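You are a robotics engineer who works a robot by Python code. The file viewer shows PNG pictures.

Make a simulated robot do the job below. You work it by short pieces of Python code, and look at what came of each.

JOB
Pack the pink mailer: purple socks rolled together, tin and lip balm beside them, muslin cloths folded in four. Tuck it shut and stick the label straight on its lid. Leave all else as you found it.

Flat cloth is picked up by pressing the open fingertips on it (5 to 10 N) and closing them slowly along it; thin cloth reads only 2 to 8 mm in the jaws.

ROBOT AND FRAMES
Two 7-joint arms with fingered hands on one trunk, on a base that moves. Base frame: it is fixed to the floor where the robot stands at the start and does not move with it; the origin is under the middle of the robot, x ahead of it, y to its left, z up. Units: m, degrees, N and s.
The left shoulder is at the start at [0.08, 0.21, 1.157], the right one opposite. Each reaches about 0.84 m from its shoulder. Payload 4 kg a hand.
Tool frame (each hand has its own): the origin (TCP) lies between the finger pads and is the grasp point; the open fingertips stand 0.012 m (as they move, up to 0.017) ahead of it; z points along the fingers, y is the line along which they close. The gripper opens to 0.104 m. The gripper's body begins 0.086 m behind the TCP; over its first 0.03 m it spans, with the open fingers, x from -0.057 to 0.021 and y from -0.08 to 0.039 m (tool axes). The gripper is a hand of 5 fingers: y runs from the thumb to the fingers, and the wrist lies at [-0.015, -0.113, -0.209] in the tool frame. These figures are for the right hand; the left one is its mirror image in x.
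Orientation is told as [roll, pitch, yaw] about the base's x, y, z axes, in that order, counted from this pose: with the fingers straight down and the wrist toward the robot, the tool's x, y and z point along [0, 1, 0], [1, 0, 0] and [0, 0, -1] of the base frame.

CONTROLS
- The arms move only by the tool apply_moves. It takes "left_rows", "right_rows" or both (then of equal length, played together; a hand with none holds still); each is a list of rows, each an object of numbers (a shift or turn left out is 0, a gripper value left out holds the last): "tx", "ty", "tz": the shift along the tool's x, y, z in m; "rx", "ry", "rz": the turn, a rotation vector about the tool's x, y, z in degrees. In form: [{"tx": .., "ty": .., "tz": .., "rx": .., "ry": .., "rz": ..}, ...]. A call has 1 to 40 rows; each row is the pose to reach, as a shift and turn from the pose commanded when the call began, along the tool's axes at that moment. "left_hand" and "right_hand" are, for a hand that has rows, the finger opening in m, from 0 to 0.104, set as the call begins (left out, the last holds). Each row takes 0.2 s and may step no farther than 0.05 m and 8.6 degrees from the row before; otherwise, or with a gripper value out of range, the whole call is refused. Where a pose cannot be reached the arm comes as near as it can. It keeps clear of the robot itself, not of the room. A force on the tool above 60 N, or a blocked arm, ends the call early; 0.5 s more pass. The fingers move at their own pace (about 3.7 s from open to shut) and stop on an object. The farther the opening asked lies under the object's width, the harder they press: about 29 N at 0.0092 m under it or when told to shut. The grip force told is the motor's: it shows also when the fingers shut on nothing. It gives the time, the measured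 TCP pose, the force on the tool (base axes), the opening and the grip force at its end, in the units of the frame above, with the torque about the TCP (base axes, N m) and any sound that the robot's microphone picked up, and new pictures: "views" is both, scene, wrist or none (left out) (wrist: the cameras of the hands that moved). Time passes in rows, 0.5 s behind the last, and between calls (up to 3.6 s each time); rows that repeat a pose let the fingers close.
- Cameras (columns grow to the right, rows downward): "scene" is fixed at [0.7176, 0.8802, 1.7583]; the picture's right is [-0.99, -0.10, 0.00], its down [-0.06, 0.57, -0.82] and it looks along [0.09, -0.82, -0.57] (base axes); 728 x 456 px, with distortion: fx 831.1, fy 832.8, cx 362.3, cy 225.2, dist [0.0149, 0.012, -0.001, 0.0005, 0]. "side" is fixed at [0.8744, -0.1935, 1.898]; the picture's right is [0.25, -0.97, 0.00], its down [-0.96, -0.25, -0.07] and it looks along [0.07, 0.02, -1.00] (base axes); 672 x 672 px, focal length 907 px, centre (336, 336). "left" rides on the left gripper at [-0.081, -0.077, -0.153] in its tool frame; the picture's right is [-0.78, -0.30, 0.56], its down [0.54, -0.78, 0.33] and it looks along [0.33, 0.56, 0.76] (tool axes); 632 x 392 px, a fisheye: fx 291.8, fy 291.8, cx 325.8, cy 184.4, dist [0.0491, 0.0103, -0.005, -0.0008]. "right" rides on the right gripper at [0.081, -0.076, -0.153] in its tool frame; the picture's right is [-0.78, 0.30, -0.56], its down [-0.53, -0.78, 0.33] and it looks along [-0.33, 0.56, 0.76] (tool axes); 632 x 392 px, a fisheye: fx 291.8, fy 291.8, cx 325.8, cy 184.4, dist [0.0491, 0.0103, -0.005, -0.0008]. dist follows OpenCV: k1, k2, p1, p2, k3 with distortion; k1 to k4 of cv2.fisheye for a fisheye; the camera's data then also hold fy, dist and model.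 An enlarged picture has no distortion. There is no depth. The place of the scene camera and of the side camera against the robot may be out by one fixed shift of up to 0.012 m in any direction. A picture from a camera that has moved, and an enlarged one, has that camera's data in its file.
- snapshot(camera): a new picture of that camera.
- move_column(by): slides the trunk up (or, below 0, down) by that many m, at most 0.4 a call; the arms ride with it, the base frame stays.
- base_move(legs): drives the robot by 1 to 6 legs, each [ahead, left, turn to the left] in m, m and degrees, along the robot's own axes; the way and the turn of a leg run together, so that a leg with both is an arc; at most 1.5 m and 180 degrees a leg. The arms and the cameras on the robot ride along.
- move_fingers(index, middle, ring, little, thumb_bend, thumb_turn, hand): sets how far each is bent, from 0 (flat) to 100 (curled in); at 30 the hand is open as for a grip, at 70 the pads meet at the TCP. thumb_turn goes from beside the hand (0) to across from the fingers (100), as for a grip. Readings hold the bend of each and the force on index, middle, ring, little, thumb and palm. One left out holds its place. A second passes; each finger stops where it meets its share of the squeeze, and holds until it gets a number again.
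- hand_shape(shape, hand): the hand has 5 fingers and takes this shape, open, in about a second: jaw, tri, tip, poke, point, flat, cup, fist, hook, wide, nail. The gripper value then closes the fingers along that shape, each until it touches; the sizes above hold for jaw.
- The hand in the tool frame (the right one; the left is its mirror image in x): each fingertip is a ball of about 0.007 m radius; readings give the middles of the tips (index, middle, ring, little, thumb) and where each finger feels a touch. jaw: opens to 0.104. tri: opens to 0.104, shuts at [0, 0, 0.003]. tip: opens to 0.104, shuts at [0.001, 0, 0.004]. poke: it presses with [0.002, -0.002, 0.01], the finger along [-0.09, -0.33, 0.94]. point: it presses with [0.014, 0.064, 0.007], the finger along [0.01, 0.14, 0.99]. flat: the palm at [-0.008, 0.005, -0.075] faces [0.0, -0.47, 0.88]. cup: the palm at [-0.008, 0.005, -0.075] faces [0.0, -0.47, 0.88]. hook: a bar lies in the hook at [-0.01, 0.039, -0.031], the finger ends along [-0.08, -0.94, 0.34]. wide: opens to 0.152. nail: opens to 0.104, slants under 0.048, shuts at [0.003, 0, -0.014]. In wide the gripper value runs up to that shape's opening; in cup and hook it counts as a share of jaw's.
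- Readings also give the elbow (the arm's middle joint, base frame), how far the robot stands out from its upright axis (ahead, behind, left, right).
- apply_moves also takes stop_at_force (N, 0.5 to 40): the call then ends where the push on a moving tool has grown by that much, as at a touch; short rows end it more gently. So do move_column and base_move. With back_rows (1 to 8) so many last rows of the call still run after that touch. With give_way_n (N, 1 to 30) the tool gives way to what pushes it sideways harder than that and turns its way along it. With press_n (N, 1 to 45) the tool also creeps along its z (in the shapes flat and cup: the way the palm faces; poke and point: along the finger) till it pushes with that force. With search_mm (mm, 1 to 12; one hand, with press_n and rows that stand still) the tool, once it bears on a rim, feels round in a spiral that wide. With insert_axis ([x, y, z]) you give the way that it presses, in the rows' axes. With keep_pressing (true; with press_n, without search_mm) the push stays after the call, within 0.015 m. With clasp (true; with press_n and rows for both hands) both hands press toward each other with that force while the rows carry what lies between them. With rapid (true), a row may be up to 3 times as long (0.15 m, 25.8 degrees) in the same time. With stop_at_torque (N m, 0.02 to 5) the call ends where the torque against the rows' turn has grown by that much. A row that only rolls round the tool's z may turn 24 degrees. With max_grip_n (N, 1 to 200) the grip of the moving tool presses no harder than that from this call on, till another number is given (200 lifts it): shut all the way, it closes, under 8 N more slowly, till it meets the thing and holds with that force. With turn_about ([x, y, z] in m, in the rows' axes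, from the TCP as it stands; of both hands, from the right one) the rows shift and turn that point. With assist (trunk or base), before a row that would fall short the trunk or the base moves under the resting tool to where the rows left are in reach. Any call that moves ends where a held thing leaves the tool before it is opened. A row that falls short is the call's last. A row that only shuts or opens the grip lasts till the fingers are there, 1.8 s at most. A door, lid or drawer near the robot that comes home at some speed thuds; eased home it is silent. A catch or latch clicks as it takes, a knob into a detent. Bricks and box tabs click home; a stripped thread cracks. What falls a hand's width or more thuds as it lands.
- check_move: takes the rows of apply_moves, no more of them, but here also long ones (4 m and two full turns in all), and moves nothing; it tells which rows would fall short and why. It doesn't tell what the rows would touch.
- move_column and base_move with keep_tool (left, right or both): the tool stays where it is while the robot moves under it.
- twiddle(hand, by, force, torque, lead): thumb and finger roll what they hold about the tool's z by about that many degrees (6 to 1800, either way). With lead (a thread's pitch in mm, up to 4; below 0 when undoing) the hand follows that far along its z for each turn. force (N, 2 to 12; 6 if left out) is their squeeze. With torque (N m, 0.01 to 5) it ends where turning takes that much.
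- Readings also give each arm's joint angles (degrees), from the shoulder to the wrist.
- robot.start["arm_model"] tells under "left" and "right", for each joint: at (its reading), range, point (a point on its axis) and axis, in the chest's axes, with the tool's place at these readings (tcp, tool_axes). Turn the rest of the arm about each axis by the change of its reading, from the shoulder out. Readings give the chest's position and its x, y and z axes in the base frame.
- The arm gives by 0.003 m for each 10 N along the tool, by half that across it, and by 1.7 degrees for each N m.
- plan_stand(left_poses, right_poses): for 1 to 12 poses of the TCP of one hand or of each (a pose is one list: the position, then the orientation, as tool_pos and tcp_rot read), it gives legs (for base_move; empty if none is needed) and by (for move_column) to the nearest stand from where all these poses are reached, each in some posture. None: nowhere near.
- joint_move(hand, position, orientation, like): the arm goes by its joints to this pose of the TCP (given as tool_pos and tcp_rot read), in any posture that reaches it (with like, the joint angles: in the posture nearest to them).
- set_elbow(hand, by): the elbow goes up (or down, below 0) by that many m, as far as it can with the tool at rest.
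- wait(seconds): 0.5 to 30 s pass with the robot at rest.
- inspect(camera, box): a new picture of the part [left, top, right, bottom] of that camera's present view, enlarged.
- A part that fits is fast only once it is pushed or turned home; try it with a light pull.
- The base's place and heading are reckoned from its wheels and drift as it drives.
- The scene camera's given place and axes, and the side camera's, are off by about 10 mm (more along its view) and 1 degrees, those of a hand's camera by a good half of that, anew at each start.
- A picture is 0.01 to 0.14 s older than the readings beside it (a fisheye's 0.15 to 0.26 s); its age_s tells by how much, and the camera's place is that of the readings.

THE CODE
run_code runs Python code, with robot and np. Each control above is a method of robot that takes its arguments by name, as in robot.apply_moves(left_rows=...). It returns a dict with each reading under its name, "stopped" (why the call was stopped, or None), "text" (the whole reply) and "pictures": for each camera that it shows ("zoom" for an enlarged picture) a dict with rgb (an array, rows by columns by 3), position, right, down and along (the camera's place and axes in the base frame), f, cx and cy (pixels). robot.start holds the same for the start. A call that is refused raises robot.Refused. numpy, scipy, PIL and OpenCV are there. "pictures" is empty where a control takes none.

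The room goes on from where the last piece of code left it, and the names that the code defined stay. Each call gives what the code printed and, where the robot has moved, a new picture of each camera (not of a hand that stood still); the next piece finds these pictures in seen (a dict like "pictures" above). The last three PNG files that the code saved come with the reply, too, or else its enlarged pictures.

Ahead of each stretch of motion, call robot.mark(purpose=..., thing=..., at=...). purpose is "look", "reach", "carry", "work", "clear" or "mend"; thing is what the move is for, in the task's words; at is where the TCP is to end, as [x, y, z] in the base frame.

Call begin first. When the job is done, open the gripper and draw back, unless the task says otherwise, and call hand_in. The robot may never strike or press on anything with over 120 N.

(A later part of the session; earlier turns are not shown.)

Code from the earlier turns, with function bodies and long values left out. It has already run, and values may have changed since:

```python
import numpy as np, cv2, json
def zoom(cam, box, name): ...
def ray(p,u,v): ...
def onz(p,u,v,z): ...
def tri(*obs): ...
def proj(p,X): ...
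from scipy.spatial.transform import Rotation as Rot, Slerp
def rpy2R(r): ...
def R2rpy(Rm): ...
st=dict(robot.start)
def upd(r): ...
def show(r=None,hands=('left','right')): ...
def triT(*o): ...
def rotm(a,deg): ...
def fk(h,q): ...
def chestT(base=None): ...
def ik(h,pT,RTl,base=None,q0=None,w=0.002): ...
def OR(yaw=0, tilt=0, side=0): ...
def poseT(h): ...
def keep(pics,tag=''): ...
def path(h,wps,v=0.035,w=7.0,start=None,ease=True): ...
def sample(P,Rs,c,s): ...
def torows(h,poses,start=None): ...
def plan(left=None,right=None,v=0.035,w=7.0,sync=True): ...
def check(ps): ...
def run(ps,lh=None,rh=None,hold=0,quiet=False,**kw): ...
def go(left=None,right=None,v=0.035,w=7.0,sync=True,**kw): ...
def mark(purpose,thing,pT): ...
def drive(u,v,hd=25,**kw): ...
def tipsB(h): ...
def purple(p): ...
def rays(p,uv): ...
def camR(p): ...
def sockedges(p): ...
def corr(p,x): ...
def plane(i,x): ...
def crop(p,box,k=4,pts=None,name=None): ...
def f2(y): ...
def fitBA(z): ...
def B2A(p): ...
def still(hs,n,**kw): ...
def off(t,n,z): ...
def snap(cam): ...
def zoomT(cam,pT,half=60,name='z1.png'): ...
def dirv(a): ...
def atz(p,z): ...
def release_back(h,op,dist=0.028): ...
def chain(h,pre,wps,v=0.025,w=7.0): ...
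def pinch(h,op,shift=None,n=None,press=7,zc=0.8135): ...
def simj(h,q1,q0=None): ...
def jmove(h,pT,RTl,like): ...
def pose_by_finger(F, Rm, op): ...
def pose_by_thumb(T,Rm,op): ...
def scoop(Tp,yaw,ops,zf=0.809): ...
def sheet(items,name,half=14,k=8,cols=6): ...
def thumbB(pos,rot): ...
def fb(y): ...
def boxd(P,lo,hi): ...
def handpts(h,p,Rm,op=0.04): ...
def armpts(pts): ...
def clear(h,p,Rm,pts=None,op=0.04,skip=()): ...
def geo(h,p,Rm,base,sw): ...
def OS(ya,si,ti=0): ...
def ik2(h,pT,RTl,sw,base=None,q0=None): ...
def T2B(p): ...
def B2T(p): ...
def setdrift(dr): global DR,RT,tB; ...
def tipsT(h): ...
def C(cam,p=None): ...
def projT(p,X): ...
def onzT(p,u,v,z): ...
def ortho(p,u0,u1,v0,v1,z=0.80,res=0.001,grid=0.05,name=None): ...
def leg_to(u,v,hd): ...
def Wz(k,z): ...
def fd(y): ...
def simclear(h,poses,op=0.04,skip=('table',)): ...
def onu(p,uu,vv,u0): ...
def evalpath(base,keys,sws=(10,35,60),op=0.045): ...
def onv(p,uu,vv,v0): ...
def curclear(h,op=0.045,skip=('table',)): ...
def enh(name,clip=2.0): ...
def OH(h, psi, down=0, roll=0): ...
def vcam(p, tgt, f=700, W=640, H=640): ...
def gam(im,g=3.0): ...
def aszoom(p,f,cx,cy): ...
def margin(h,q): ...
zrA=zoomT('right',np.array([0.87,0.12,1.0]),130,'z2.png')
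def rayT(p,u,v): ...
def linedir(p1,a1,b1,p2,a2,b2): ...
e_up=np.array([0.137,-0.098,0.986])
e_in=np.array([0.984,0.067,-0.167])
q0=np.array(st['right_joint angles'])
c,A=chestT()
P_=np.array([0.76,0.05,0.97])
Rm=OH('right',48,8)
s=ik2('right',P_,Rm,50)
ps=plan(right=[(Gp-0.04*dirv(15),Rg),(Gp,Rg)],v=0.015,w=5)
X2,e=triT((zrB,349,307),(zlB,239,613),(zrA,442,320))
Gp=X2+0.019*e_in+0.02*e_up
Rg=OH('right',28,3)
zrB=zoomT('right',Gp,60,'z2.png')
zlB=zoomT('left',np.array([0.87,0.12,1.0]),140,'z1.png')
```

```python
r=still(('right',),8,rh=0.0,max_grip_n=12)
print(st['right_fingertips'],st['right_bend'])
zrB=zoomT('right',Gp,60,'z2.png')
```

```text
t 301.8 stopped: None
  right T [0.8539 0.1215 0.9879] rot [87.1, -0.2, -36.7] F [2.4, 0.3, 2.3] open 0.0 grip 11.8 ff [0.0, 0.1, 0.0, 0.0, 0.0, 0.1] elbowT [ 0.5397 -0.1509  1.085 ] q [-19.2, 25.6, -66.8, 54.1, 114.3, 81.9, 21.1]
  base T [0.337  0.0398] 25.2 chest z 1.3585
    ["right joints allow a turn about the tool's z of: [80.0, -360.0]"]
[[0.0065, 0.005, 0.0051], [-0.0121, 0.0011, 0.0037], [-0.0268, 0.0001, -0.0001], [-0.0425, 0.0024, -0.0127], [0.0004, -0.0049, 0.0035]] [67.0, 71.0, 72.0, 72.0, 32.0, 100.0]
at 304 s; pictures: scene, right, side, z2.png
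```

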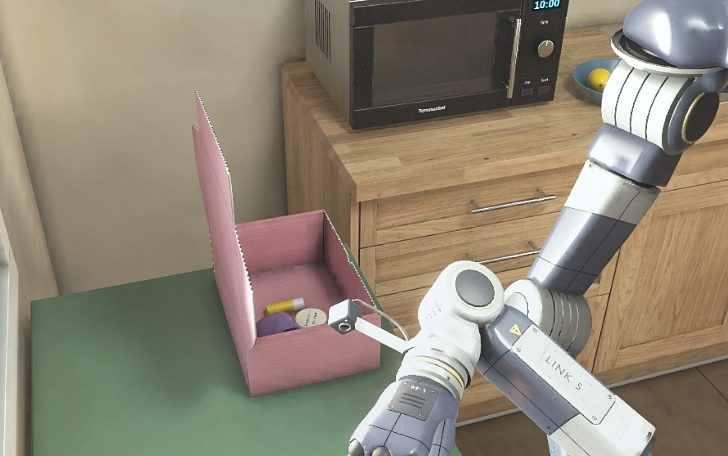

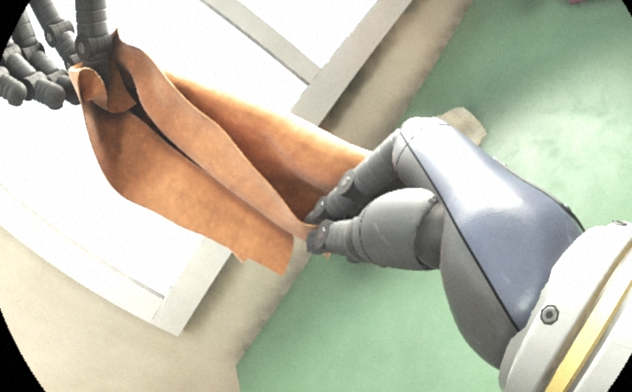

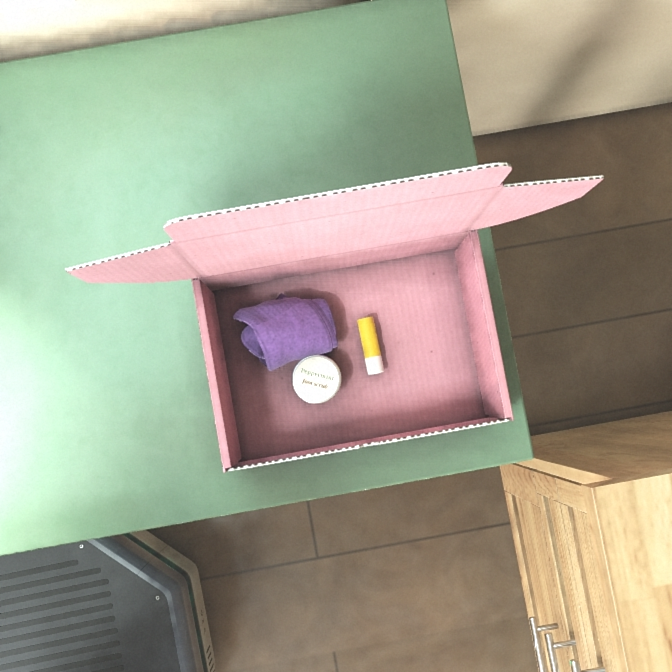

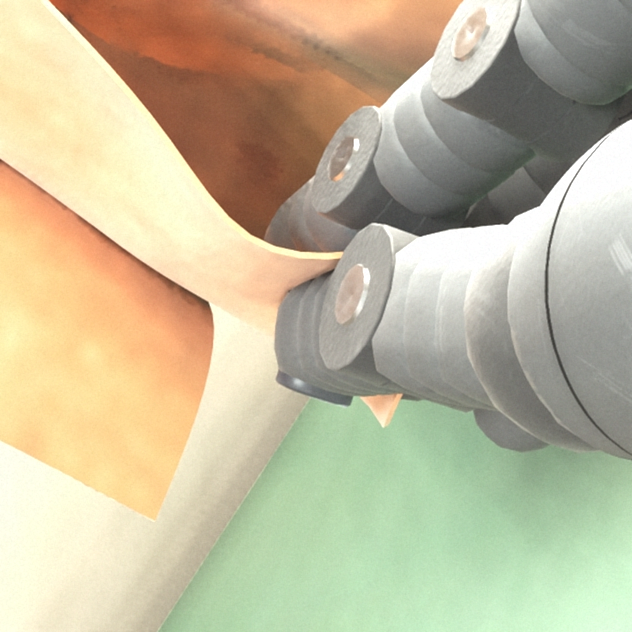

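```python
def mix(Ra,Rb,f): return Rot.from_rotvec(f*Rot.from_matrix(Rb@Ra.T).as_rotvec()).as_matrix()@Ra
pR,RR=poseT('right'); pL,RL=poseT('left')
print(np.linalg.norm(pR-pL))
RRe=OR(35,40)
ps=plan(left=[(np.array([0.86,0.185,1.155]),OR(0,45)),(np.array([0.82,0.205,1.10]),OR(-40,50))],
        right=[(np.array([0.84,0.065,1.03]),mix(RR,RRe,0.5)),(np.array([0.82,0.035,1.14]),RRe)],v=0.022,w=7)
print([round(float(np.linalg.norm(a[0]-b[0])),3) for a,b in zip(ps['left'],ps['right'])])
print(check(ps))
```

```text
0.18638707036701885
[0.183, 0.177, 0.173, 0.17, 0.168, 0.169, 0.171, 0.174, 0.164, 0.157, 0.152, 0.152, 0.154, 0.16, 0.169, 0.175]
every row is in reach
left fingertips at the last pose, as now bent (base frame): [[0.654, 0.517, 1.099], [0.659, 0.534, 1.099], [0.658, 0.551, 1.1], [0.66, 0.568, 1.116], [0.647, 0.528, 1.089]]
right fingertips at the last pose, as now bent (base frame): [[0.722, 0.38, 1.14], [0.736, 0.368, 1.138], [0.747, 0.358, 1.14], [0.758, 0.344, 1.151], [0.725, 0.37, 1.135]]
at 309 s; pictures: scene, side
```

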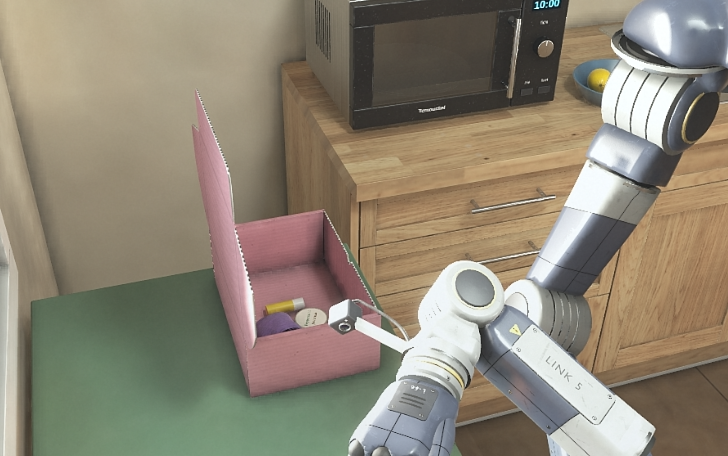

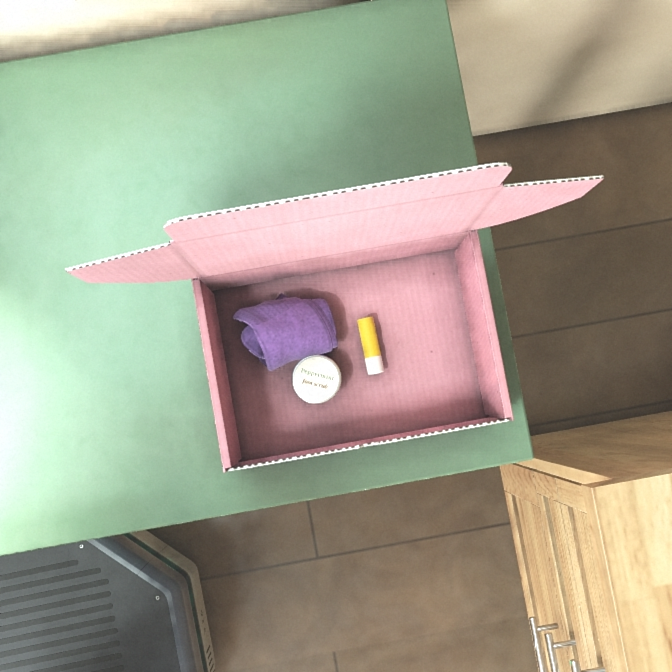

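```python
def mutual(ps,op=(0.0,0.0),arms=True):
    q={h:np.array(st[h+'_joint angles']) for h in('left','right')}; out=[]
    n=max(len(x) for x in ps.values())
    for i in range(n):
        XR={}
        for h,o in zip(('left','right'),op):
            p,Rm=ps[h][i] if h in ps else poseT(h)
            X,rr=handpts(h,np.array(p),Rm,o)
            if arms:
                q[h],e,er,pts=ik(h,p,Rm,q0=q[h]); X2_,r2=armpts(pts); X=np.vstack([X,X2_]); rr=np.r_[rr,r2]
            XR[h]=(X,rr)
        D=np.linalg.norm(XR['left'][0][:,None]-XR['right'][0][None],axis=2)-XR['left'][1][:,None]-XR['right'][1][None]
        k=np.unravel_index(D.argmin(),D.shape); out.append((round(float(D.min()),3),int(k[0]),int(k[1])))
    return out
print(mutual(ps))
```

```text
[(0.024, 28, 14), (0.029, 29, 14), (0.037, 30, 14), (0.047, 31, 14), (0.058, 31, 14), (0.065, 44, 14), (0.067, 14, 14), (0.065, 14, 14), (0.057, 14, 14), (0.06, 14, 14), (0.073, 14, 14), (0.093, 14, 14), (0.119, 14, 14), (0.126, 0, 0), (0.135, 0, 0), (0.14, 0, 0)]
at 309 s; pictures: none, as the robot has not moved
```

```python
mark('carry','orange muslin cloth',np.array([0.82,0.035,1.14]))
r=run(ps)
pl=snap('left'); pr=snap('right')
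zlA=zoomT('left',np.array([0.82,0.10,1.03]),150,'z1.png')
zrA=zoomT('right',np.array([0.82,0.14,1.03]),150,'z2.png')
```

```text
t 312.9 stopped: None
  left T [0.8206 0.205  1.1002] rot [0.2, -50.0, -14.9] F [-3.5, -0.8, -0.5] open 0.0 grip 14.2 ff [0.0, 0.0, 0.0, 0.0, 0.0, 0.0] elbowT [0.3938 0.2347 1.059 ] q [22.4, -1.1, 4.8, 104.7, 81.5, -68.6, -74.4]
  right T [0.8206 0.0343 1.1405] rot [0.1, -40.0, 59.9] F [0.0, 0.3, 0.4] open 0.0 grip 12.0 ff [0.0, 0.0, 0.0, 0.1, 0.0, 0.0] elbowT [ 0.603  -0.3972  1.282 ] q [46.8, 73.7, -114.0, 118.9, 159.9, 42.5, -86.4]
  base T [0.337  0.0398] 25.2 chest z 1.3582
    ["left joints allow a turn about the tool's z of: [290.0, -180.0]", "right joints allow a turn about the tool's z of: [100.0, -180.0]"]
at 314 s; pictures: scene, right, left, side, z1.png, z2.png
```

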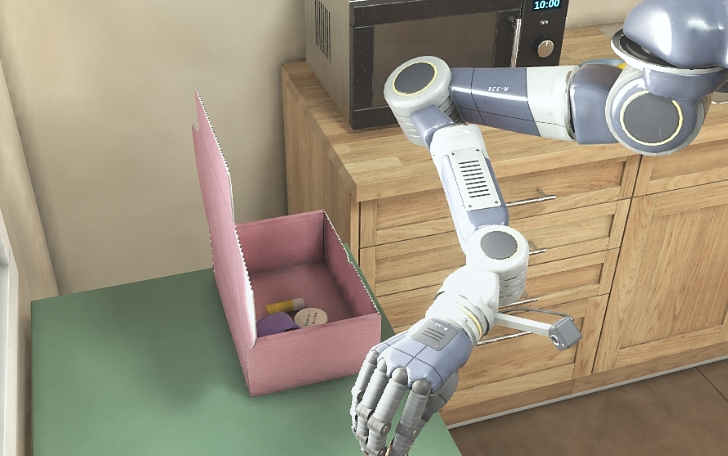

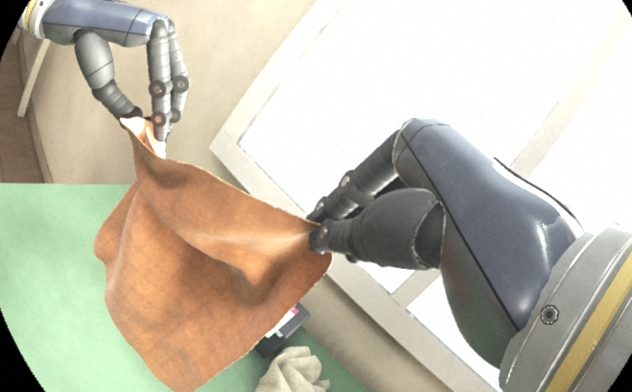

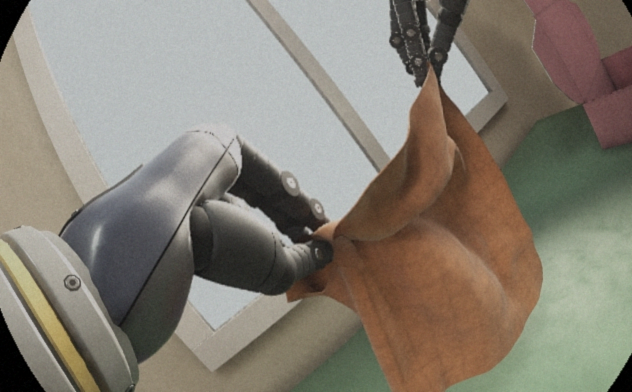

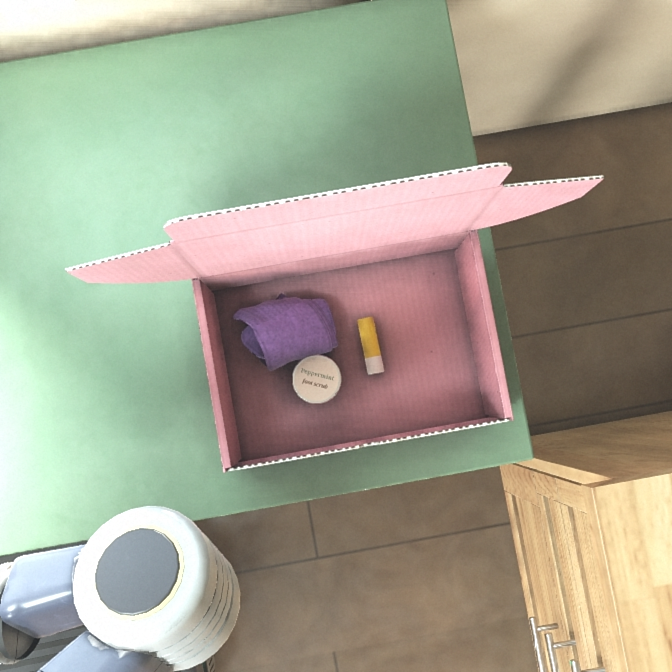

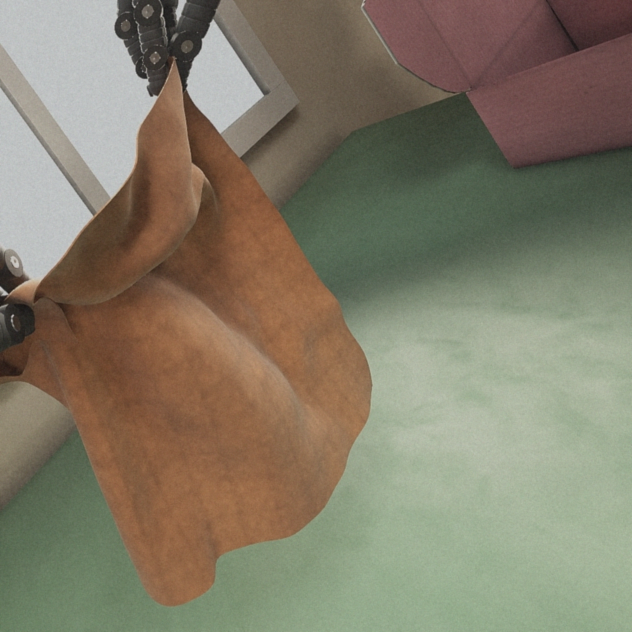

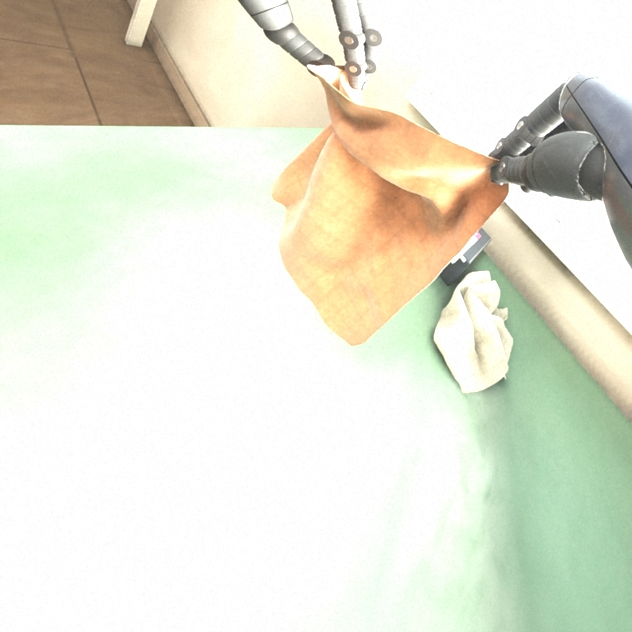

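```python
Rh=np.array([0.82,0.03,1.18]); RRh=OR(22,30)
for sw in (30,50):
    s=ik2('right',Rh,RRh,sw); print(s[0].round(0),s[1]); simj('right',s[0])
pL,RL=poseT('left')
Lp=np.array([0.79,0.24,0.99]); RLp=OH('left',-75,10)
pre,kw=release_back('left',0.05,0.035)
pl_=chain('left',pre,[(np.array([0.785,0.255,1.07]),mix(RL,RLp,0.5)),(Lp,RLp)],v=0.025,w=7)
print(check({'left':pl_}))
q=np.array(st['left_joint angles'])
for p,Rm in pl_: q,e,er,pts=ik('left',p,Rm,q0=q)
print(q.round(0))
for sw in (20,45): 
    s=ik2('left',Lp,RLp,sw); print(s[0].round(0),s[1],s[2][3])
    s=ik2('left',np.array([0.81,0.08,0.98]),RLp,sw); print(s[0].round(0),s[1],s[2][3])
```

```text
[ 28.  32. -66. 123.   1. -73.  31.] 1.8874985990488618e-06
    [0.818 0.036 1.142] z axis [ 0.53  0.37 -0.77] elbow [ 0.6  -0.4   1.28]
    [0.755 0.13  1.237] z axis [ 0.41  0.75 -0.52] elbow [ 0.61 -0.38  1.25]
    [0.681 0.171 1.276] z axis [ 0.21  0.88 -0.44] elbow [ 0.6  -0.36  1.21]
    [0.651 0.183 1.26 ] z axis [ 0.14  0.83 -0.54] elbow [ 0.6  -0.33  1.18]
    [0.683 0.172 1.224] z axis [ 0.25  0.67 -0.7 ] elbow [ 0.58 -0.31  1.15]
    [0.755 0.124 1.196] z axis [ 0.39  0.43 -0.81] elbow [ 0.57 -0.29  1.12]
    [0.82 0.03 1.18] z axis [ 0.46  0.19 -0.87] elbow [ 0.54 -0.26  1.1 ]
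[ 36.  49. -81. 123.   5. -72.  49.] 1.9822114504693643e-06
    [0.818 0.036 1.142] z axis [ 0.53  0.37 -0.77] elbow [ 0.6  -0.4   1.28]
    [0.756 0.121 1.221] z axis [ 0.39  0.73 -0.56] elbow [ 0.61 -0.39  1.26]
    [0.68  0.159 1.242] z axis [ 0.15  0.83 -0.53] elbow [ 0.61 -0.37  1.24]
    [0.645 0.164 1.213] z axis [ 0.04  0.74 -0.68] elbow [ 0.6  -0.36  1.22]
    [0.672 0.147 1.173] z axis [ 0.12  0.54 -0.83] elbow [ 0.6  -0.35  1.2 ]
    [0.744 0.104 1.157] z axis [ 0.29  0.34 -0.89] elbow [ 0.6  -0.33  1.18]
    [0.82 0.03 1.18] z axis [ 0.46  0.19 -0.87] elbow [ 0.59 -0.32  1.16]
every row is in reach
left fingertips at the last pose, as now bent (base frame): [[0.614, 0.541, 0.996], [0.612, 0.542, 0.979], [0.606, 0.547, 0.963], [0.604, 0.566, 0.95], [0.603, 0.535, 0.99]]
[ 28.  -2.  10.  79.  86. -74. -17.]
[ 105.   38. -118.   79.  148.  -39.  -38.] 0.0002934629237772322 [0.35   0.4289 1.1276]
[ 105.   19. -127.   83.  134.  -21.  -38.] 4.7394479132112993e-05 [0.373  0.3504 1.0789]
[ 105.   38. -118.   79.  148.  -39.  -38.] 0.00012566556800853044 [0.3499 0.4294 1.128 ]
[  93.   26. -125.   83.  162.  -17.  -58.] 1.006363868751279e-05 [0.3936 0.3872 1.0926]
at 314 s; pictures: scene, side
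```

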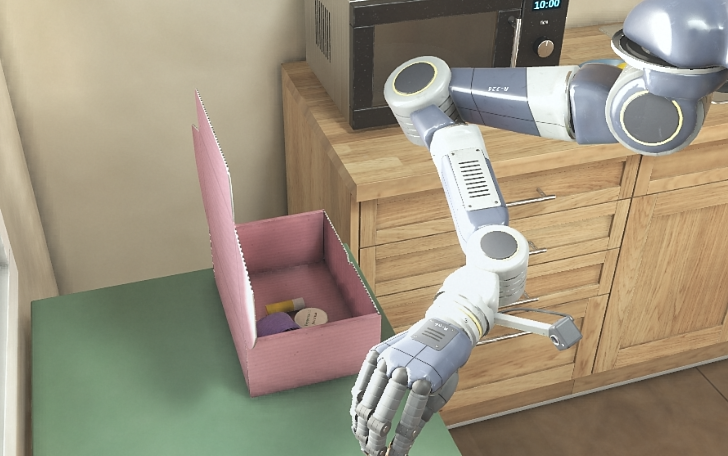

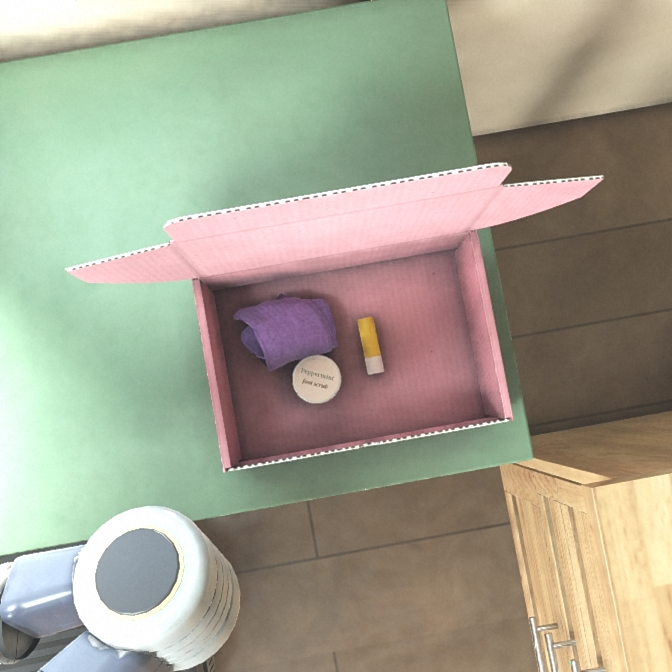

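```python
Rh=np.array([0.83,0.03,1.19]); RRh=OR(25,30)
pR,RR=poseT('right')
n=len(pl_)
fr=np.clip((np.arange(1,n+1)-5)/(n-5),0,1); fr=fr*fr*(3-2*fr)
pr_=[(pR+(Rh-pR)*f,mix(RR,RRh,f)) for f in fr]
ps={'left':pl_,'right':pr_}
print(n,check(ps)); print(min(mutual(ps,(0.05,0))))
mark('clear','orange muslin cloth',Lp)
r=run(ps,lh=0.045,hold=2)
pl=snap('left'); pr=snap('right')
zlA=zoomT('left',np.array([0.83,0.05,1.03]),150,'z1.png')
zrA=zoomT('right',np.array([0.83,0.05,1.03]),150,'z2.png')
```

```text
19 right hand would fall short: row 11, 12, 13, 14, 15, 16, 17, 18, 19 (row 11: joint 5 at its end (1 is at the shoulder); short by 0.005 m and 1.0 degrees; another posture of the arm reaches the last pose; with assist the robot looks for a place from which the rows are in reach)
left fingertips at the last pose, as now bent (base frame): [[0.614, 0.541, 0.996], [0.612, 0.542, 0.979], [0.606, 0.547, 0.963], [0.604, 0.566, 0.95], [0.603, 0.535, 0.99]]
right fingertips at the last pose, as now bent (base frame): [[0.734, 0.38, 1.188], [0.746, 0.367, 1.187], [0.755, 0.354, 1.19], [0.765, 0.34, 1.201], [0.736, 0.37, 1.186]]
(0.127, 0, 0)
t 317.1 stopped: None
  left T [0.7871 0.2508 1.0769] rot [-48.0, -35.4, 23.3] F [-4.4, -0.7, 0.7] open 0.0447 grip 0.0 ff [0.1, 0.0, 0.0, 0.0, 0.1, 0.1] elbowT [0.3975 0.2308 1.059 ] q [30.3, -0.9, 10.0, 98.2, 83.8, -79.5, -44.3]
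  right T [0.8235 0.0325 1.1545] rot [0.6, -36.8, 56.6] F [0.1, 0.5, 0.7] open 0.0 grip 11.7 ff [0.0, 0.0, 0.1, 0.0, 0.0, 0.0] elbowT [ 0.6652 -0.3071  1.467 ] q [25.4, 108.5, -132.1, 120.6, 164.3, 56.2, -45.6]
  base T [0.337  0.0398] 25.2 chest z 1.3586
   off target left 0.0876 46.7
   off target right 0.0362 9.6
    ['right hand out of reach, approached as far as the arm can: row 11 (row 11: joint 5 at its end (1 is at the shoulder); short by 0.005 m and 1.0 degrees)', "left joints allow a turn about the tool's z of: [150.0, -120.0]", "right joints allow a turn about the tool's z of: [0.0, 0.0]"]
at 322 s; pictures: scene, right, left, side, z1.png, z2.png
```

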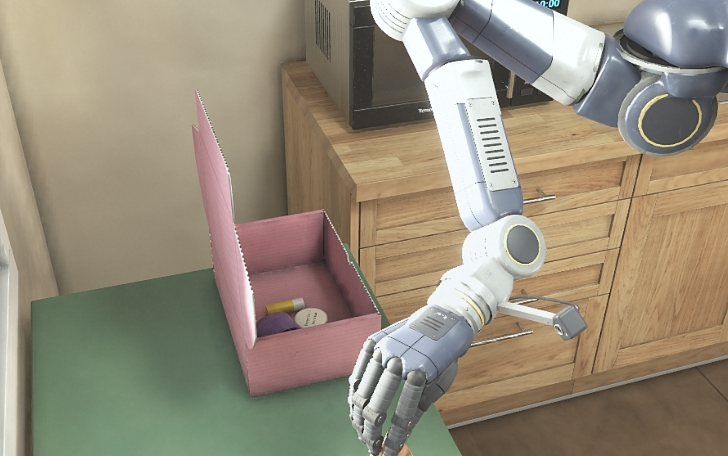

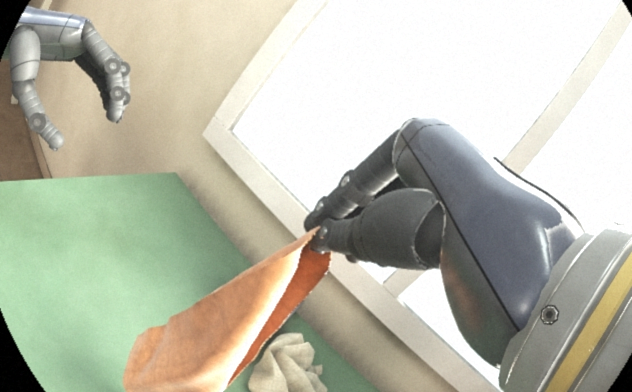

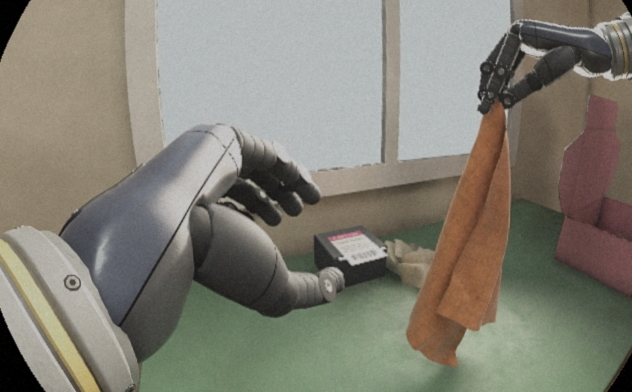

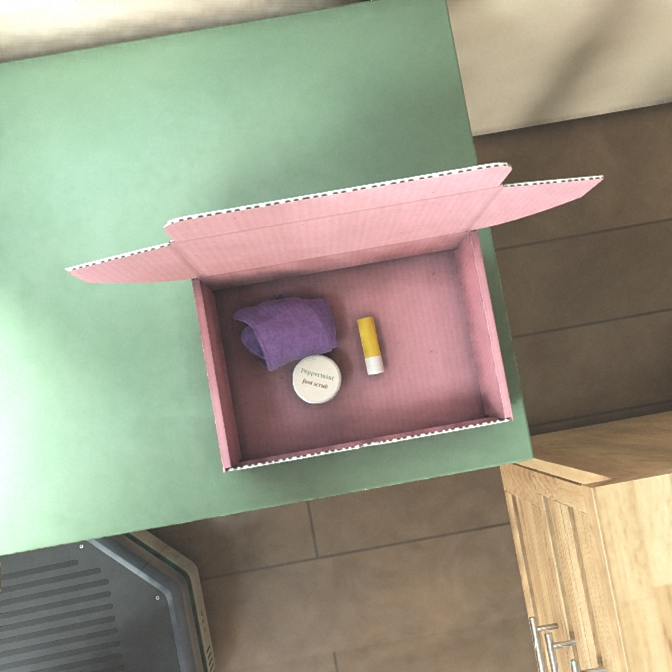

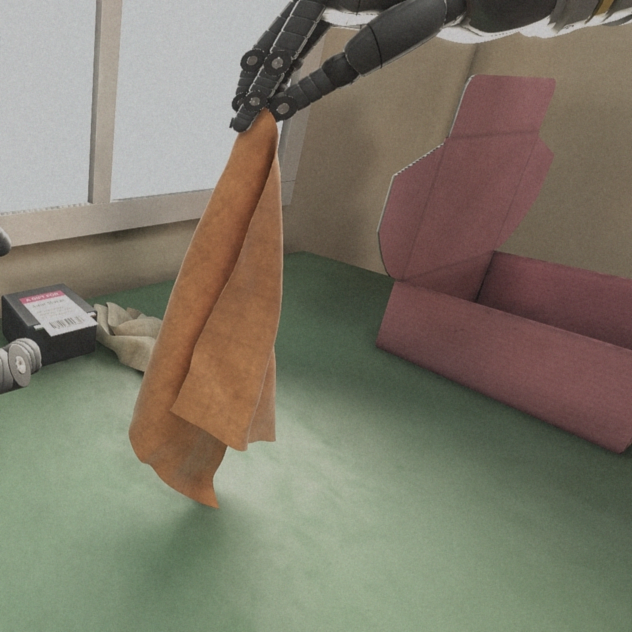

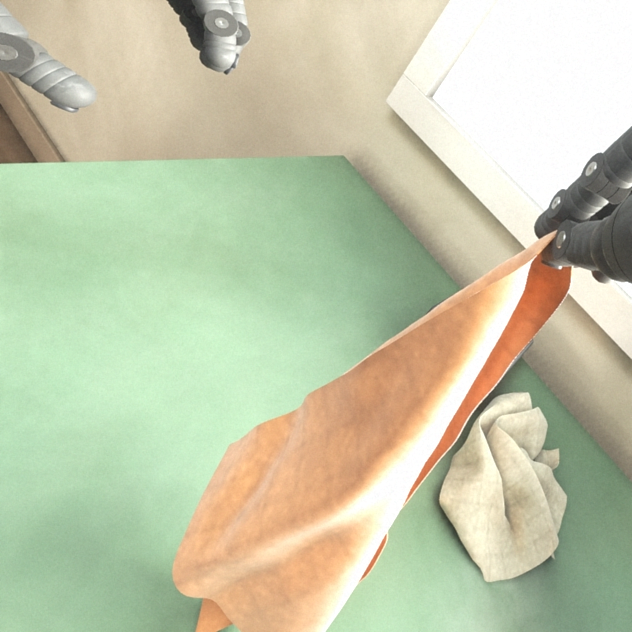

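```python
X1,e=triT((zlA,171,411),(zrA,231,445)); print(X1,e,np.linalg.norm(X1-poseT('right')[0]))
Xf,e=triT((zlA,243,449),(zrA,176,583)); print(Xf,e)
print('edge up',linedir(zlA,(171,411),(200,335),zrA,(231,445),(300,407)))
print('edge in',linedir(zlA,(171,411),(215,435),zrA,(231,445),(200,510)))
print('low tip',onzT(zlA,217,507,0.83),onzT(zlA,217,507,0.85))
for P_,yaw,ti in [([0.82,0.05,1.19],80,30),([0.82,0.05,1.19],95,30),([0.80,0.06,1.19],105,25)]:
    for sw in (30,55):
        s=ik2('right',np.array(P_),OR(yaw,ti),sw); print(P_,yaw,sw,s[0].round(0),round(s[1],4)); 
        q0=np.array(st['right_joint angles']); c,A=chestT()
        print('   ',[(c+A@fk('right',q0+(s[0]-q0)*f)[0]).round(2).tolist() for f in np.linspace(0,1,7)])
```

```text
[0.8055 0.0941 0.9228] [0.003, 0.003] 0.24039379293083632
[0.7671 0.0541 0.9035] [0.0023, 0.0023]
edge up (array([-0.0083, -0.2806,  0.9598]), np.float64(0.78))
edge in (array([-0.7156, -0.6316, -0.2984]), np.float64(0.7))
low tip [0.7785 0.057  0.83  ] [0.7695 0.0722 0.85  ]
[0.82, 0.05, 1.19] 80 30 [ 28.  45. -44.  93.  85. -74. -43.] 0.0
    [[0.82, 0.03, 1.16], [0.76, 0.15, 1.19], [0.72, 0.2, 1.25], [0.71, 0.21, 1.28], [0.73, 0.19, 1.29], [0.78, 0.13, 1.26], [0.82, 0.05, 1.19]]
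[0.82, 0.05, 1.19] 80 55 [ 40.  60. -69.  93. 103. -56. -44.] 0.0
    [[0.82, 0.03, 1.16], [0.79, 0.11, 1.17], [0.76, 0.16, 1.2], [0.76, 0.17, 1.22], [0.77, 0.15, 1.23], [0.79, 0.11, 1.22], [0.82, 0.05, 1.19]]
[0.82, 0.05, 1.19] 95 30 [ 21.  51. -40.  79.  95. -85. -57.] 0.0
    [[0.82, 0.03, 1.16], [0.77, 0.15, 1.2], [0.74, 0.21, 1.25], [0.74, 0.22, 1.29], [0.76, 0.19, 1.29], [0.8, 0.13, 1.26], [0.82, 0.05, 1.19]]
[0.82, 0.05, 1.19] 95 55 [ 33.  64. -65.  79. 116. -70. -61.] 0.0
    [[0.82, 0.03, 1.16], [0.8, 0.12, 1.17], [0.78, 0.16, 1.2], [0.78, 0.17, 1.22], [0.79, 0.16, 1.23], [0.81, 0.11, 1.22], [0.82, 0.05, 1.19]]
[0.8, 0.06, 1.19] 105 30 [ 15.  55. -38.  76.  95. -94. -59.] 0.0
    [[0.82, 0.03, 1.16], [0.77, 0.16, 1.2], [0.73, 0.22, 1.25], [0.72, 0.23, 1.28], [0.75, 0.2, 1.29], [0.79, 0.14, 1.25], [0.8, 0.06, 1.19]]
[0.8, 0.06, 1.19] 105 55 [ 27.  67. -63.  76. 115. -79. -63.] 0.0
    [[0.82, 0.03, 1.16], [0.8, 0.12, 1.17], [0.77, 0.18, 1.2], [0.77, 0.19, 1.22], [0.77, 0.17, 1.23], [0.79, 0.13, 1.22], [0.8, 0.06, 1.19]]
at 322 s; pictures: none, as the robot has not moved
```

```python
def ok(ps):
    t=check(ps); good=t.startswith('every row is in reach')
    if not good: print(t.split('\n')[0])
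    return good
Lp=np.array([0.81,0.28,0.99]); RLp=OH('left',-80,10)
ps=plan(left=[(Lp,RLp)],v=0.025,w=7.5)
P_=np.array([0.83,0.05,1.20]); Rm=OR(92,22)
s=ik2('right',P_,Rm,52); print(s[0].round(0))
if ok(ps):
    mark('reach','orange muslin cloth corner',Lp)
    r=run(ps)
    mark('carry','orange muslin cloth',P_)
    r=jmove('right',P_,Rm,s[0])
    pl=snap('left'); pr=snap('right')
    zlA=zoomT('left',np.array([0.83,0.07,1.0]),120,'z1.png')
    zrA=zoomT('right',np.array([0.83,0.07,1.0]),120,'z2.png')
```

```text
[ 28.  66. -60.  80. 104. -74. -51.]
t 325.8 stopped: None
  left T [0.8103 0.2806 0.9908] rot [-80.2, -0.1, 35.5] F [-4.8, -2.5, 0.9] open 0.0447 grip 0.1 ff [0.0, 0.0, 0.1, 0.0, 0.0, 0.1] elbowT [0.4451 0.2592 1.06  ] q [32.3, 9.5, 12.1, 67.8, 81.3, -84.5, -18.4]
  base T [0.337  0.0398] 25.2 chest z 1.3586
    ["left joints allow a turn about the tool's z of: [60.0, -150.0]"]
Traceback (most recent call last):
  File "code129", line 14, in <module>
    r=jmove('right',P_,Rm,s[0])
  File "code33", line 3, in jmove
    r=upd(robot.joint_move(hand=h,position=[float(x) for x in T2B(pT)],orientation=[float(x) for x in R2rpy(RT@RTl)],like=[float(x) for x in like])); show(r,hands=[h]); return r
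          ~~~~~~~~~~~~~~~~^^^^^^^^^^^^^^^^^^^^^^^^^^^^^^^^^^^^^^^^^^^^^^^^^^^^^^^^^^^^^^^^^^^^^^^^^^^^^^^^^^^^^^^^^^^^^^^^^^^^^^^^^^^^^^^^^^^^^^^^^
Refused: it found no way there; nothing moved
at 326 s; pictures: scene, left, side
```

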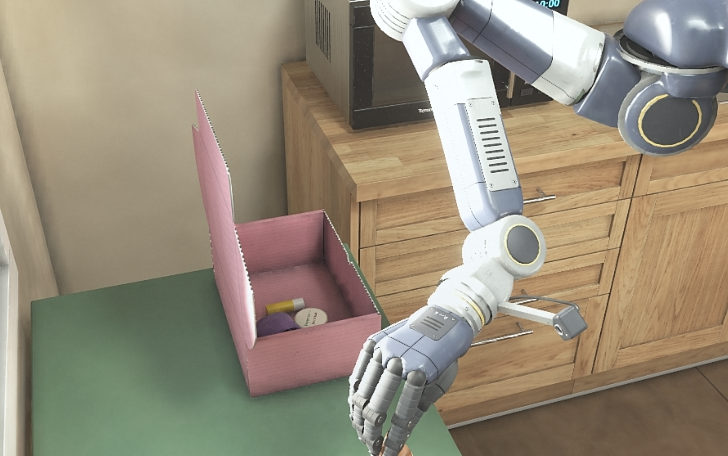

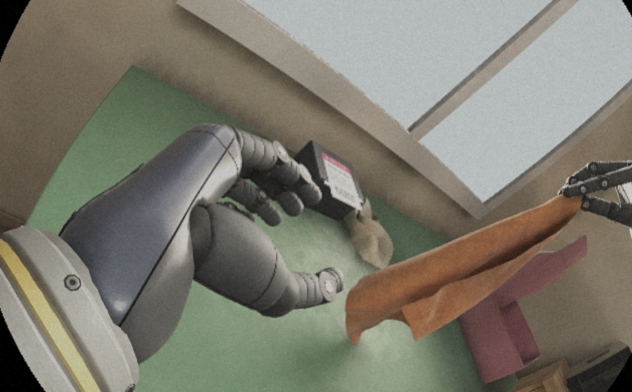

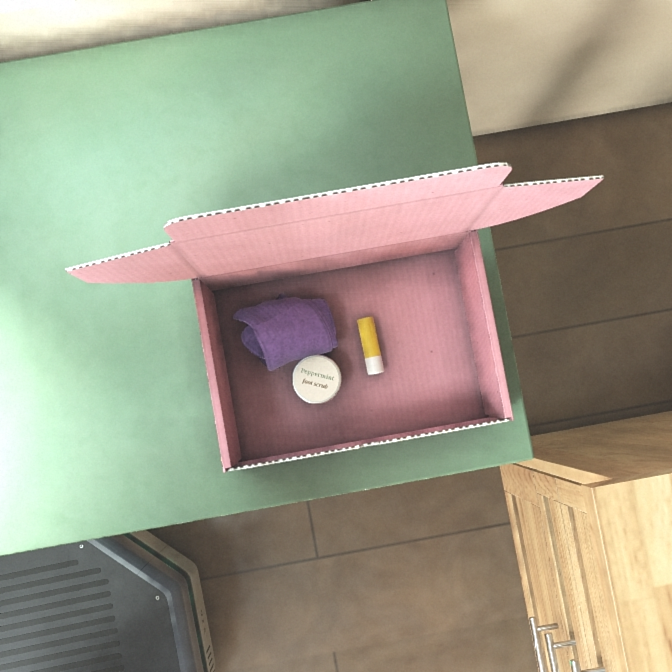

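```python
q0=np.array(st['right_joint angles']); print(q0); c,A=chestT()
for P_,yaw,ti in [([0.83,0.05,1.20],92,22),([0.83,0.05,1.20],92,5),([0.83,0.06,1.19],100,0),([0.83,0.05,1.19],85,-5)]:
    ps=plan(right=[(np.array(P_),OR(yaw,ti))],v=0.02,w=6)
    q=q0.copy(); out=[]
    for p,Rm in ps['right']: 
        q,e,er,pts=ik('right',p,Rm,q0=q); out.append(q.round(0).astype(int).tolist())
    print(P_,yaw,ti,ok(ps),out[::3],out[-1])
```

```text
[  25.5  108.6 -132.1  120.7  164.3   56.2  -45.7]
right hand would fall short: row 2 (row 2: the arm would meet the robot's body; short by 0.004 m and 6.0 degrees; another posture of the arm reaches the last pose; with assist the robot looks for a place from which the rows are in reach)
[0.83, 0.05, 1.2] 92 22 False [[27, 110, -132, 120, 161, 51, -44], [37, 110, -124, 113, 142, 22, -37], [45, 95, -104, 102, 133, -14, -47], [39, 90, -94, 88, 139, -42, -61]] [35, 90, -92, 80, 142, -53, -66]
right hand would fall short: row 2, 3, 4, 5, 6, 7, 8, 9, 10, 11, 12, 13 (row 2: the arm would meet the robot's body; short by 0.005 m and 7.0 degrees; another posture of the arm reaches the last pose; with assist the robot looks for a place from which the rows are in reach)
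[0.83, 0.05, 1.2] 92 5 False [[23, 114, -136, 120, 162, 52, -39], [30, 120, -130, 114, 149, 25, -33], [37, 112, -114, 103, 140, -8, -38], [33, 108, -105, 90, 142, -35, -50], [26, 107, -103, 77, 145, -54, -58]] [26, 107, -103, 77, 145, -54, -58]
right hand would fall short: row 2, 3, 4, 5, 6, 7, 8, 9, 10, 11, 12, 13, 14 (row 2: the arm would meet the robot's body; short by 0.004 m and 7.0 degrees; another posture of the arm reaches the last pose; with assist the robot looks for a place from which the rows are in reach)
[0.83, 0.06, 1.19] 100 0 False [[23, 114, -136, 120, 162, 53, -39], [29, 120, -131, 113, 149, 25, -34], [35, 113, -115, 103, 140, -7, -39], [31, 108, -107, 89, 142, -34, -51], [21, 107, -105, 74, 144, -57, -61]] [19, 107, -105, 71, 144, -61, -63]
right hand would fall short: row 2, 3, 4, 5, 6, 7, 8, 9, 10, 11, 12, 13 (row 2: the arm would meet the robot's body; short by 0.005 m and 8.0 degrees; another posture of the arm reaches the last pose; with assist the robot looks for a place from which the rows are in reach)
[0.83, 0.05, 1.19] 85 -5 False [[15, 120, -145, 120, 162, 55, -29], [27, 122, -131, 114, 160, 24, -40], [29, 122, -122, 104, 132, -4, -19], [28, 115, -111, 91, 136, -33, -34], [20, 113, -109, 78, 139, -52, -43]] [20, 113, -109, 78, 139, -52, -43]
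at 326 s; pictures: scene, side
```

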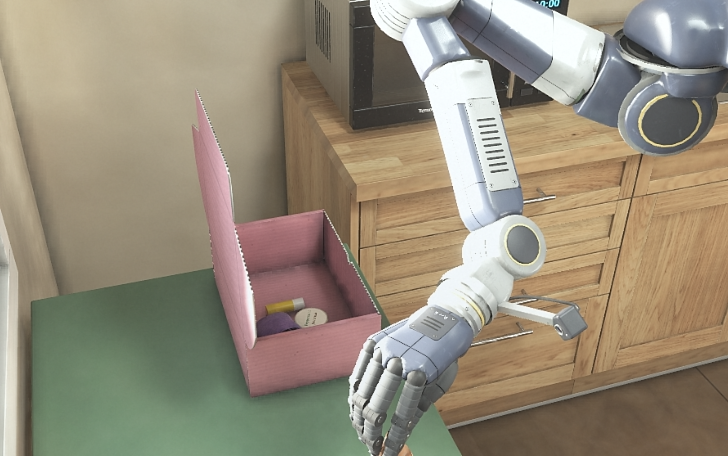

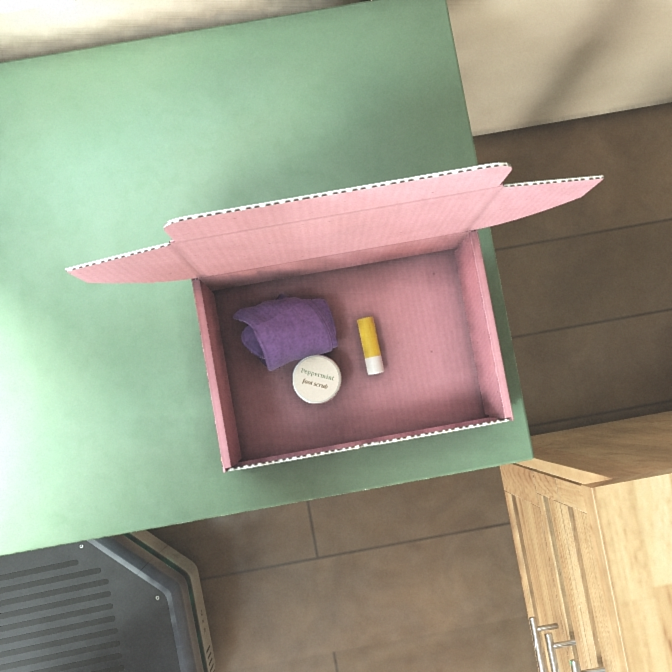

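```python
good=None
for wps in ([([0.84,0.03,1.15],55,42),([0.83,0.05,1.195],92,25)],[([0.83,0.03,1.145],50,48),([0.83,0.05,1.195],92,28)],[([0.85,0.03,1.15],60,40),([0.84,0.05,1.195],92,22)]):
    ps=plan(right=[(np.array(a),OR(b,c_)) for a,b,c_ in wps],v=0.02,w=6)
    q=q0.copy(); out=[]
    for p,Rm in ps['right']: 
        q,e,er,pts=ik('right',p,Rm,q0=q); out.append(q.round(0).astype(int).tolist())
    g=ok(ps); print(wps,g,out[::3],out[-1])
    if g: good=ps; break
if good:
    r=run(good,hold=2)
    pl=snap('left'); pr=snap('right')
    zlA=zoomT('left',np.array([0.83,0.07,1.0]),120,'z1.png')
    zrA=zoomT('right',np.array([0.83,0.07,1.0]),120,'z2.png')
```

```text
right hand would fall short: row 7 (row 7: the arm would meet the robot's body; short by 0.005 m and 4.0 degrees; another posture of the arm reaches the last pose; with assist the robot looks for a place from which the rows are in reach)
[([0.84, 0.03, 1.15], 55, 42), ([0.83, 0.05, 1.195], 92, 25)] False [[28, 108, -133, 119, 158, 52, -43], [39, 102, -130, 108, 115, 32, -18], [30, 114, -139, 98, 78, 36, 25], [21, 121, -145, 87, 53, 48, 53]] [18, 121, -145, 80, 42, 54, 63]
right hand would fall short: row 8 (row 8: the arm would meet the robot's body; short by 0.005 m and 5.0 degrees; another posture of the arm reaches the last pose; with assist the robot looks for a place from which the rows are in reach)
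[([0.83, 0.03, 1.145], 50, 48), ([0.83, 0.05, 1.195], 92, 28)] False [[28, 107, -133, 119, 157, 54, -43], [36, 99, -137, 110, 117, 46, -23], [32, 111, -140, 102, 91, 40, 9], [24, 119, -145, 91, 64, 46, 41], [18, 120, -145, 79, 44, 56, 60]] [18, 120, -145, 79, 44, 56, 60]
right hand would fall short: row 7 (row 7: the arm would meet the robot's body; short by 0.005 m and 4.0 degrees; another posture of the arm reaches the last pose; with assist the robot looks for a place from which the rows are in reach)
[([0.85, 0.03, 1.15], 60, 40), ([0.84, 0.05, 1.195], 92, 22)] False [[28, 108, -132, 119, 159, 51, -43], [40, 101, -127, 107, 115, 26, -19], [29, 114, -140, 95, 74, 37, 30], [20, 121, -145, 84, 49, 47, 58]] [16, 121, -145, 77, 38, 54, 68]
at 326 s; pictures: scene, side
```

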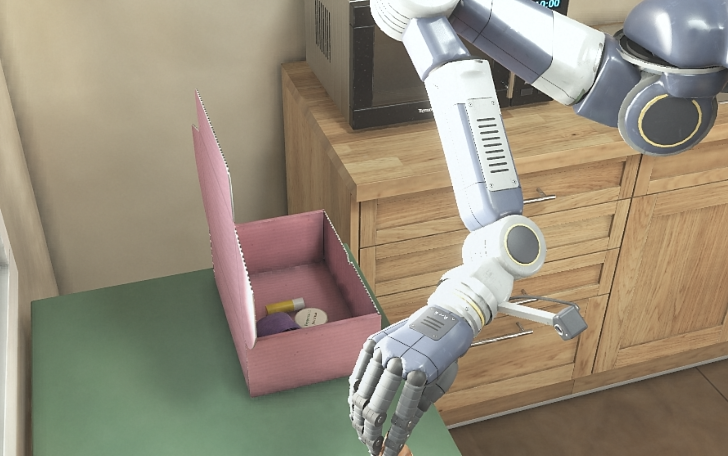

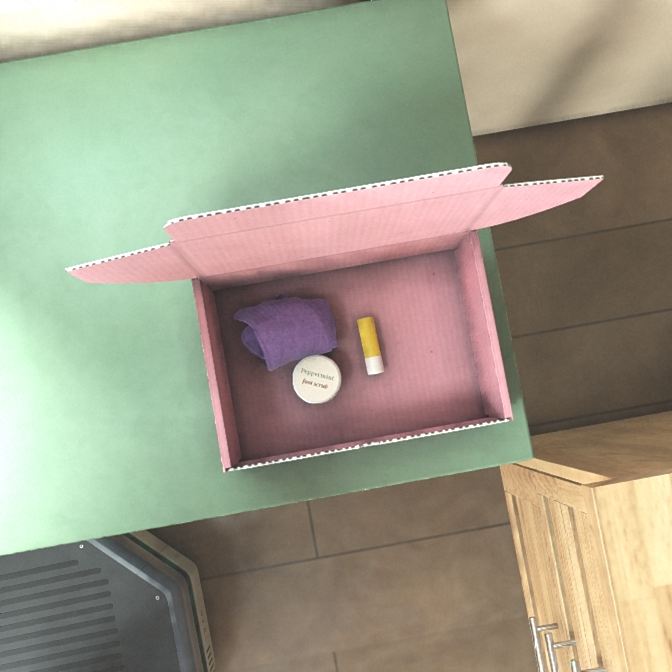

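```python
ps=plan(right=[(np.array([0.84,0.03,1.15]),OR(54,43))],v=0.02,w=6)
if ok(ps):
    r=run(ps)
    P_=np.array([0.83,0.05,1.195]); Rm=OR(92,22)
    for sw in (52,65,40):
        s=ik2('right',P_,Rm,sw); print(s[0].round(0)); 
        q0=np.array(st['right_joint angles']); c,A=chestT()
        print('   ',[(c+A@fk('right',q0+(s[0]-q0)*f)[0]).round(2).tolist() for f in np.linspace(0,1,7)])
        try:
            r=jmove('right',P_,Rm,s[0]); break
        except robot.Refused as e: print(e)
    pl=snap('left'); pr=snap('right')
    zlA=zoomT('left',np.array([0.83,0.07,1.0]),120,'z1.png')
    zrA=zoomT('right',np.array([0.83,0.07,1.0]),120,'z2.png')
```

```text
t 327.4 stopped: None
  right T [0.8402 0.0295 1.1501] rot [-0.1, -43.1, 78.9] F [-0.4, -0.7, 0.8] open 0.0 grip 11.8 ff [0.0, 0.0, 0.0, 0.0, 0.1, 0.0] elbowT [ 0.6177 -0.3964  1.386 ] q [45.0, 92.9, -123.2, 106.5, 105.1, 24.3, -19.2]
  base T [0.337  0.0398] 25.2 chest z 1.3595
    ["right joints allow a turn about the tool's z of: [40.0, 0.0]"]
[ 29.  65. -60.  80. 104. -74. -51.]
    [[0.84, 0.03, 1.15], [0.85, 0.06, 1.16], [0.85, 0.08, 1.16], [0.86, 0.09, 1.18], [0.85, 0.08, 1.18], [0.85, 0.07, 1.19], [0.83, 0.05, 1.19]]
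t 331.0 stopped: None
  right T [0.8301 0.05   1.1949] rot [0.0, -21.9, 117.2] F [-0.8, -1.9, -1.7] open 0.0 grip 11.5 ff [0.0, 0.1, 0.1, 0.0, 0.1, 0.0] elbowT [ 0.6442 -0.3094  1.214 ] q [27.4, 63.5, -56.7, 80.4, 101.1, -76.1, -50.2]
  base T [0.337  0.0398] 25.2 chest z 1.3582
at 335 s; pictures: scene, right, side, z1.png, z2.png
```

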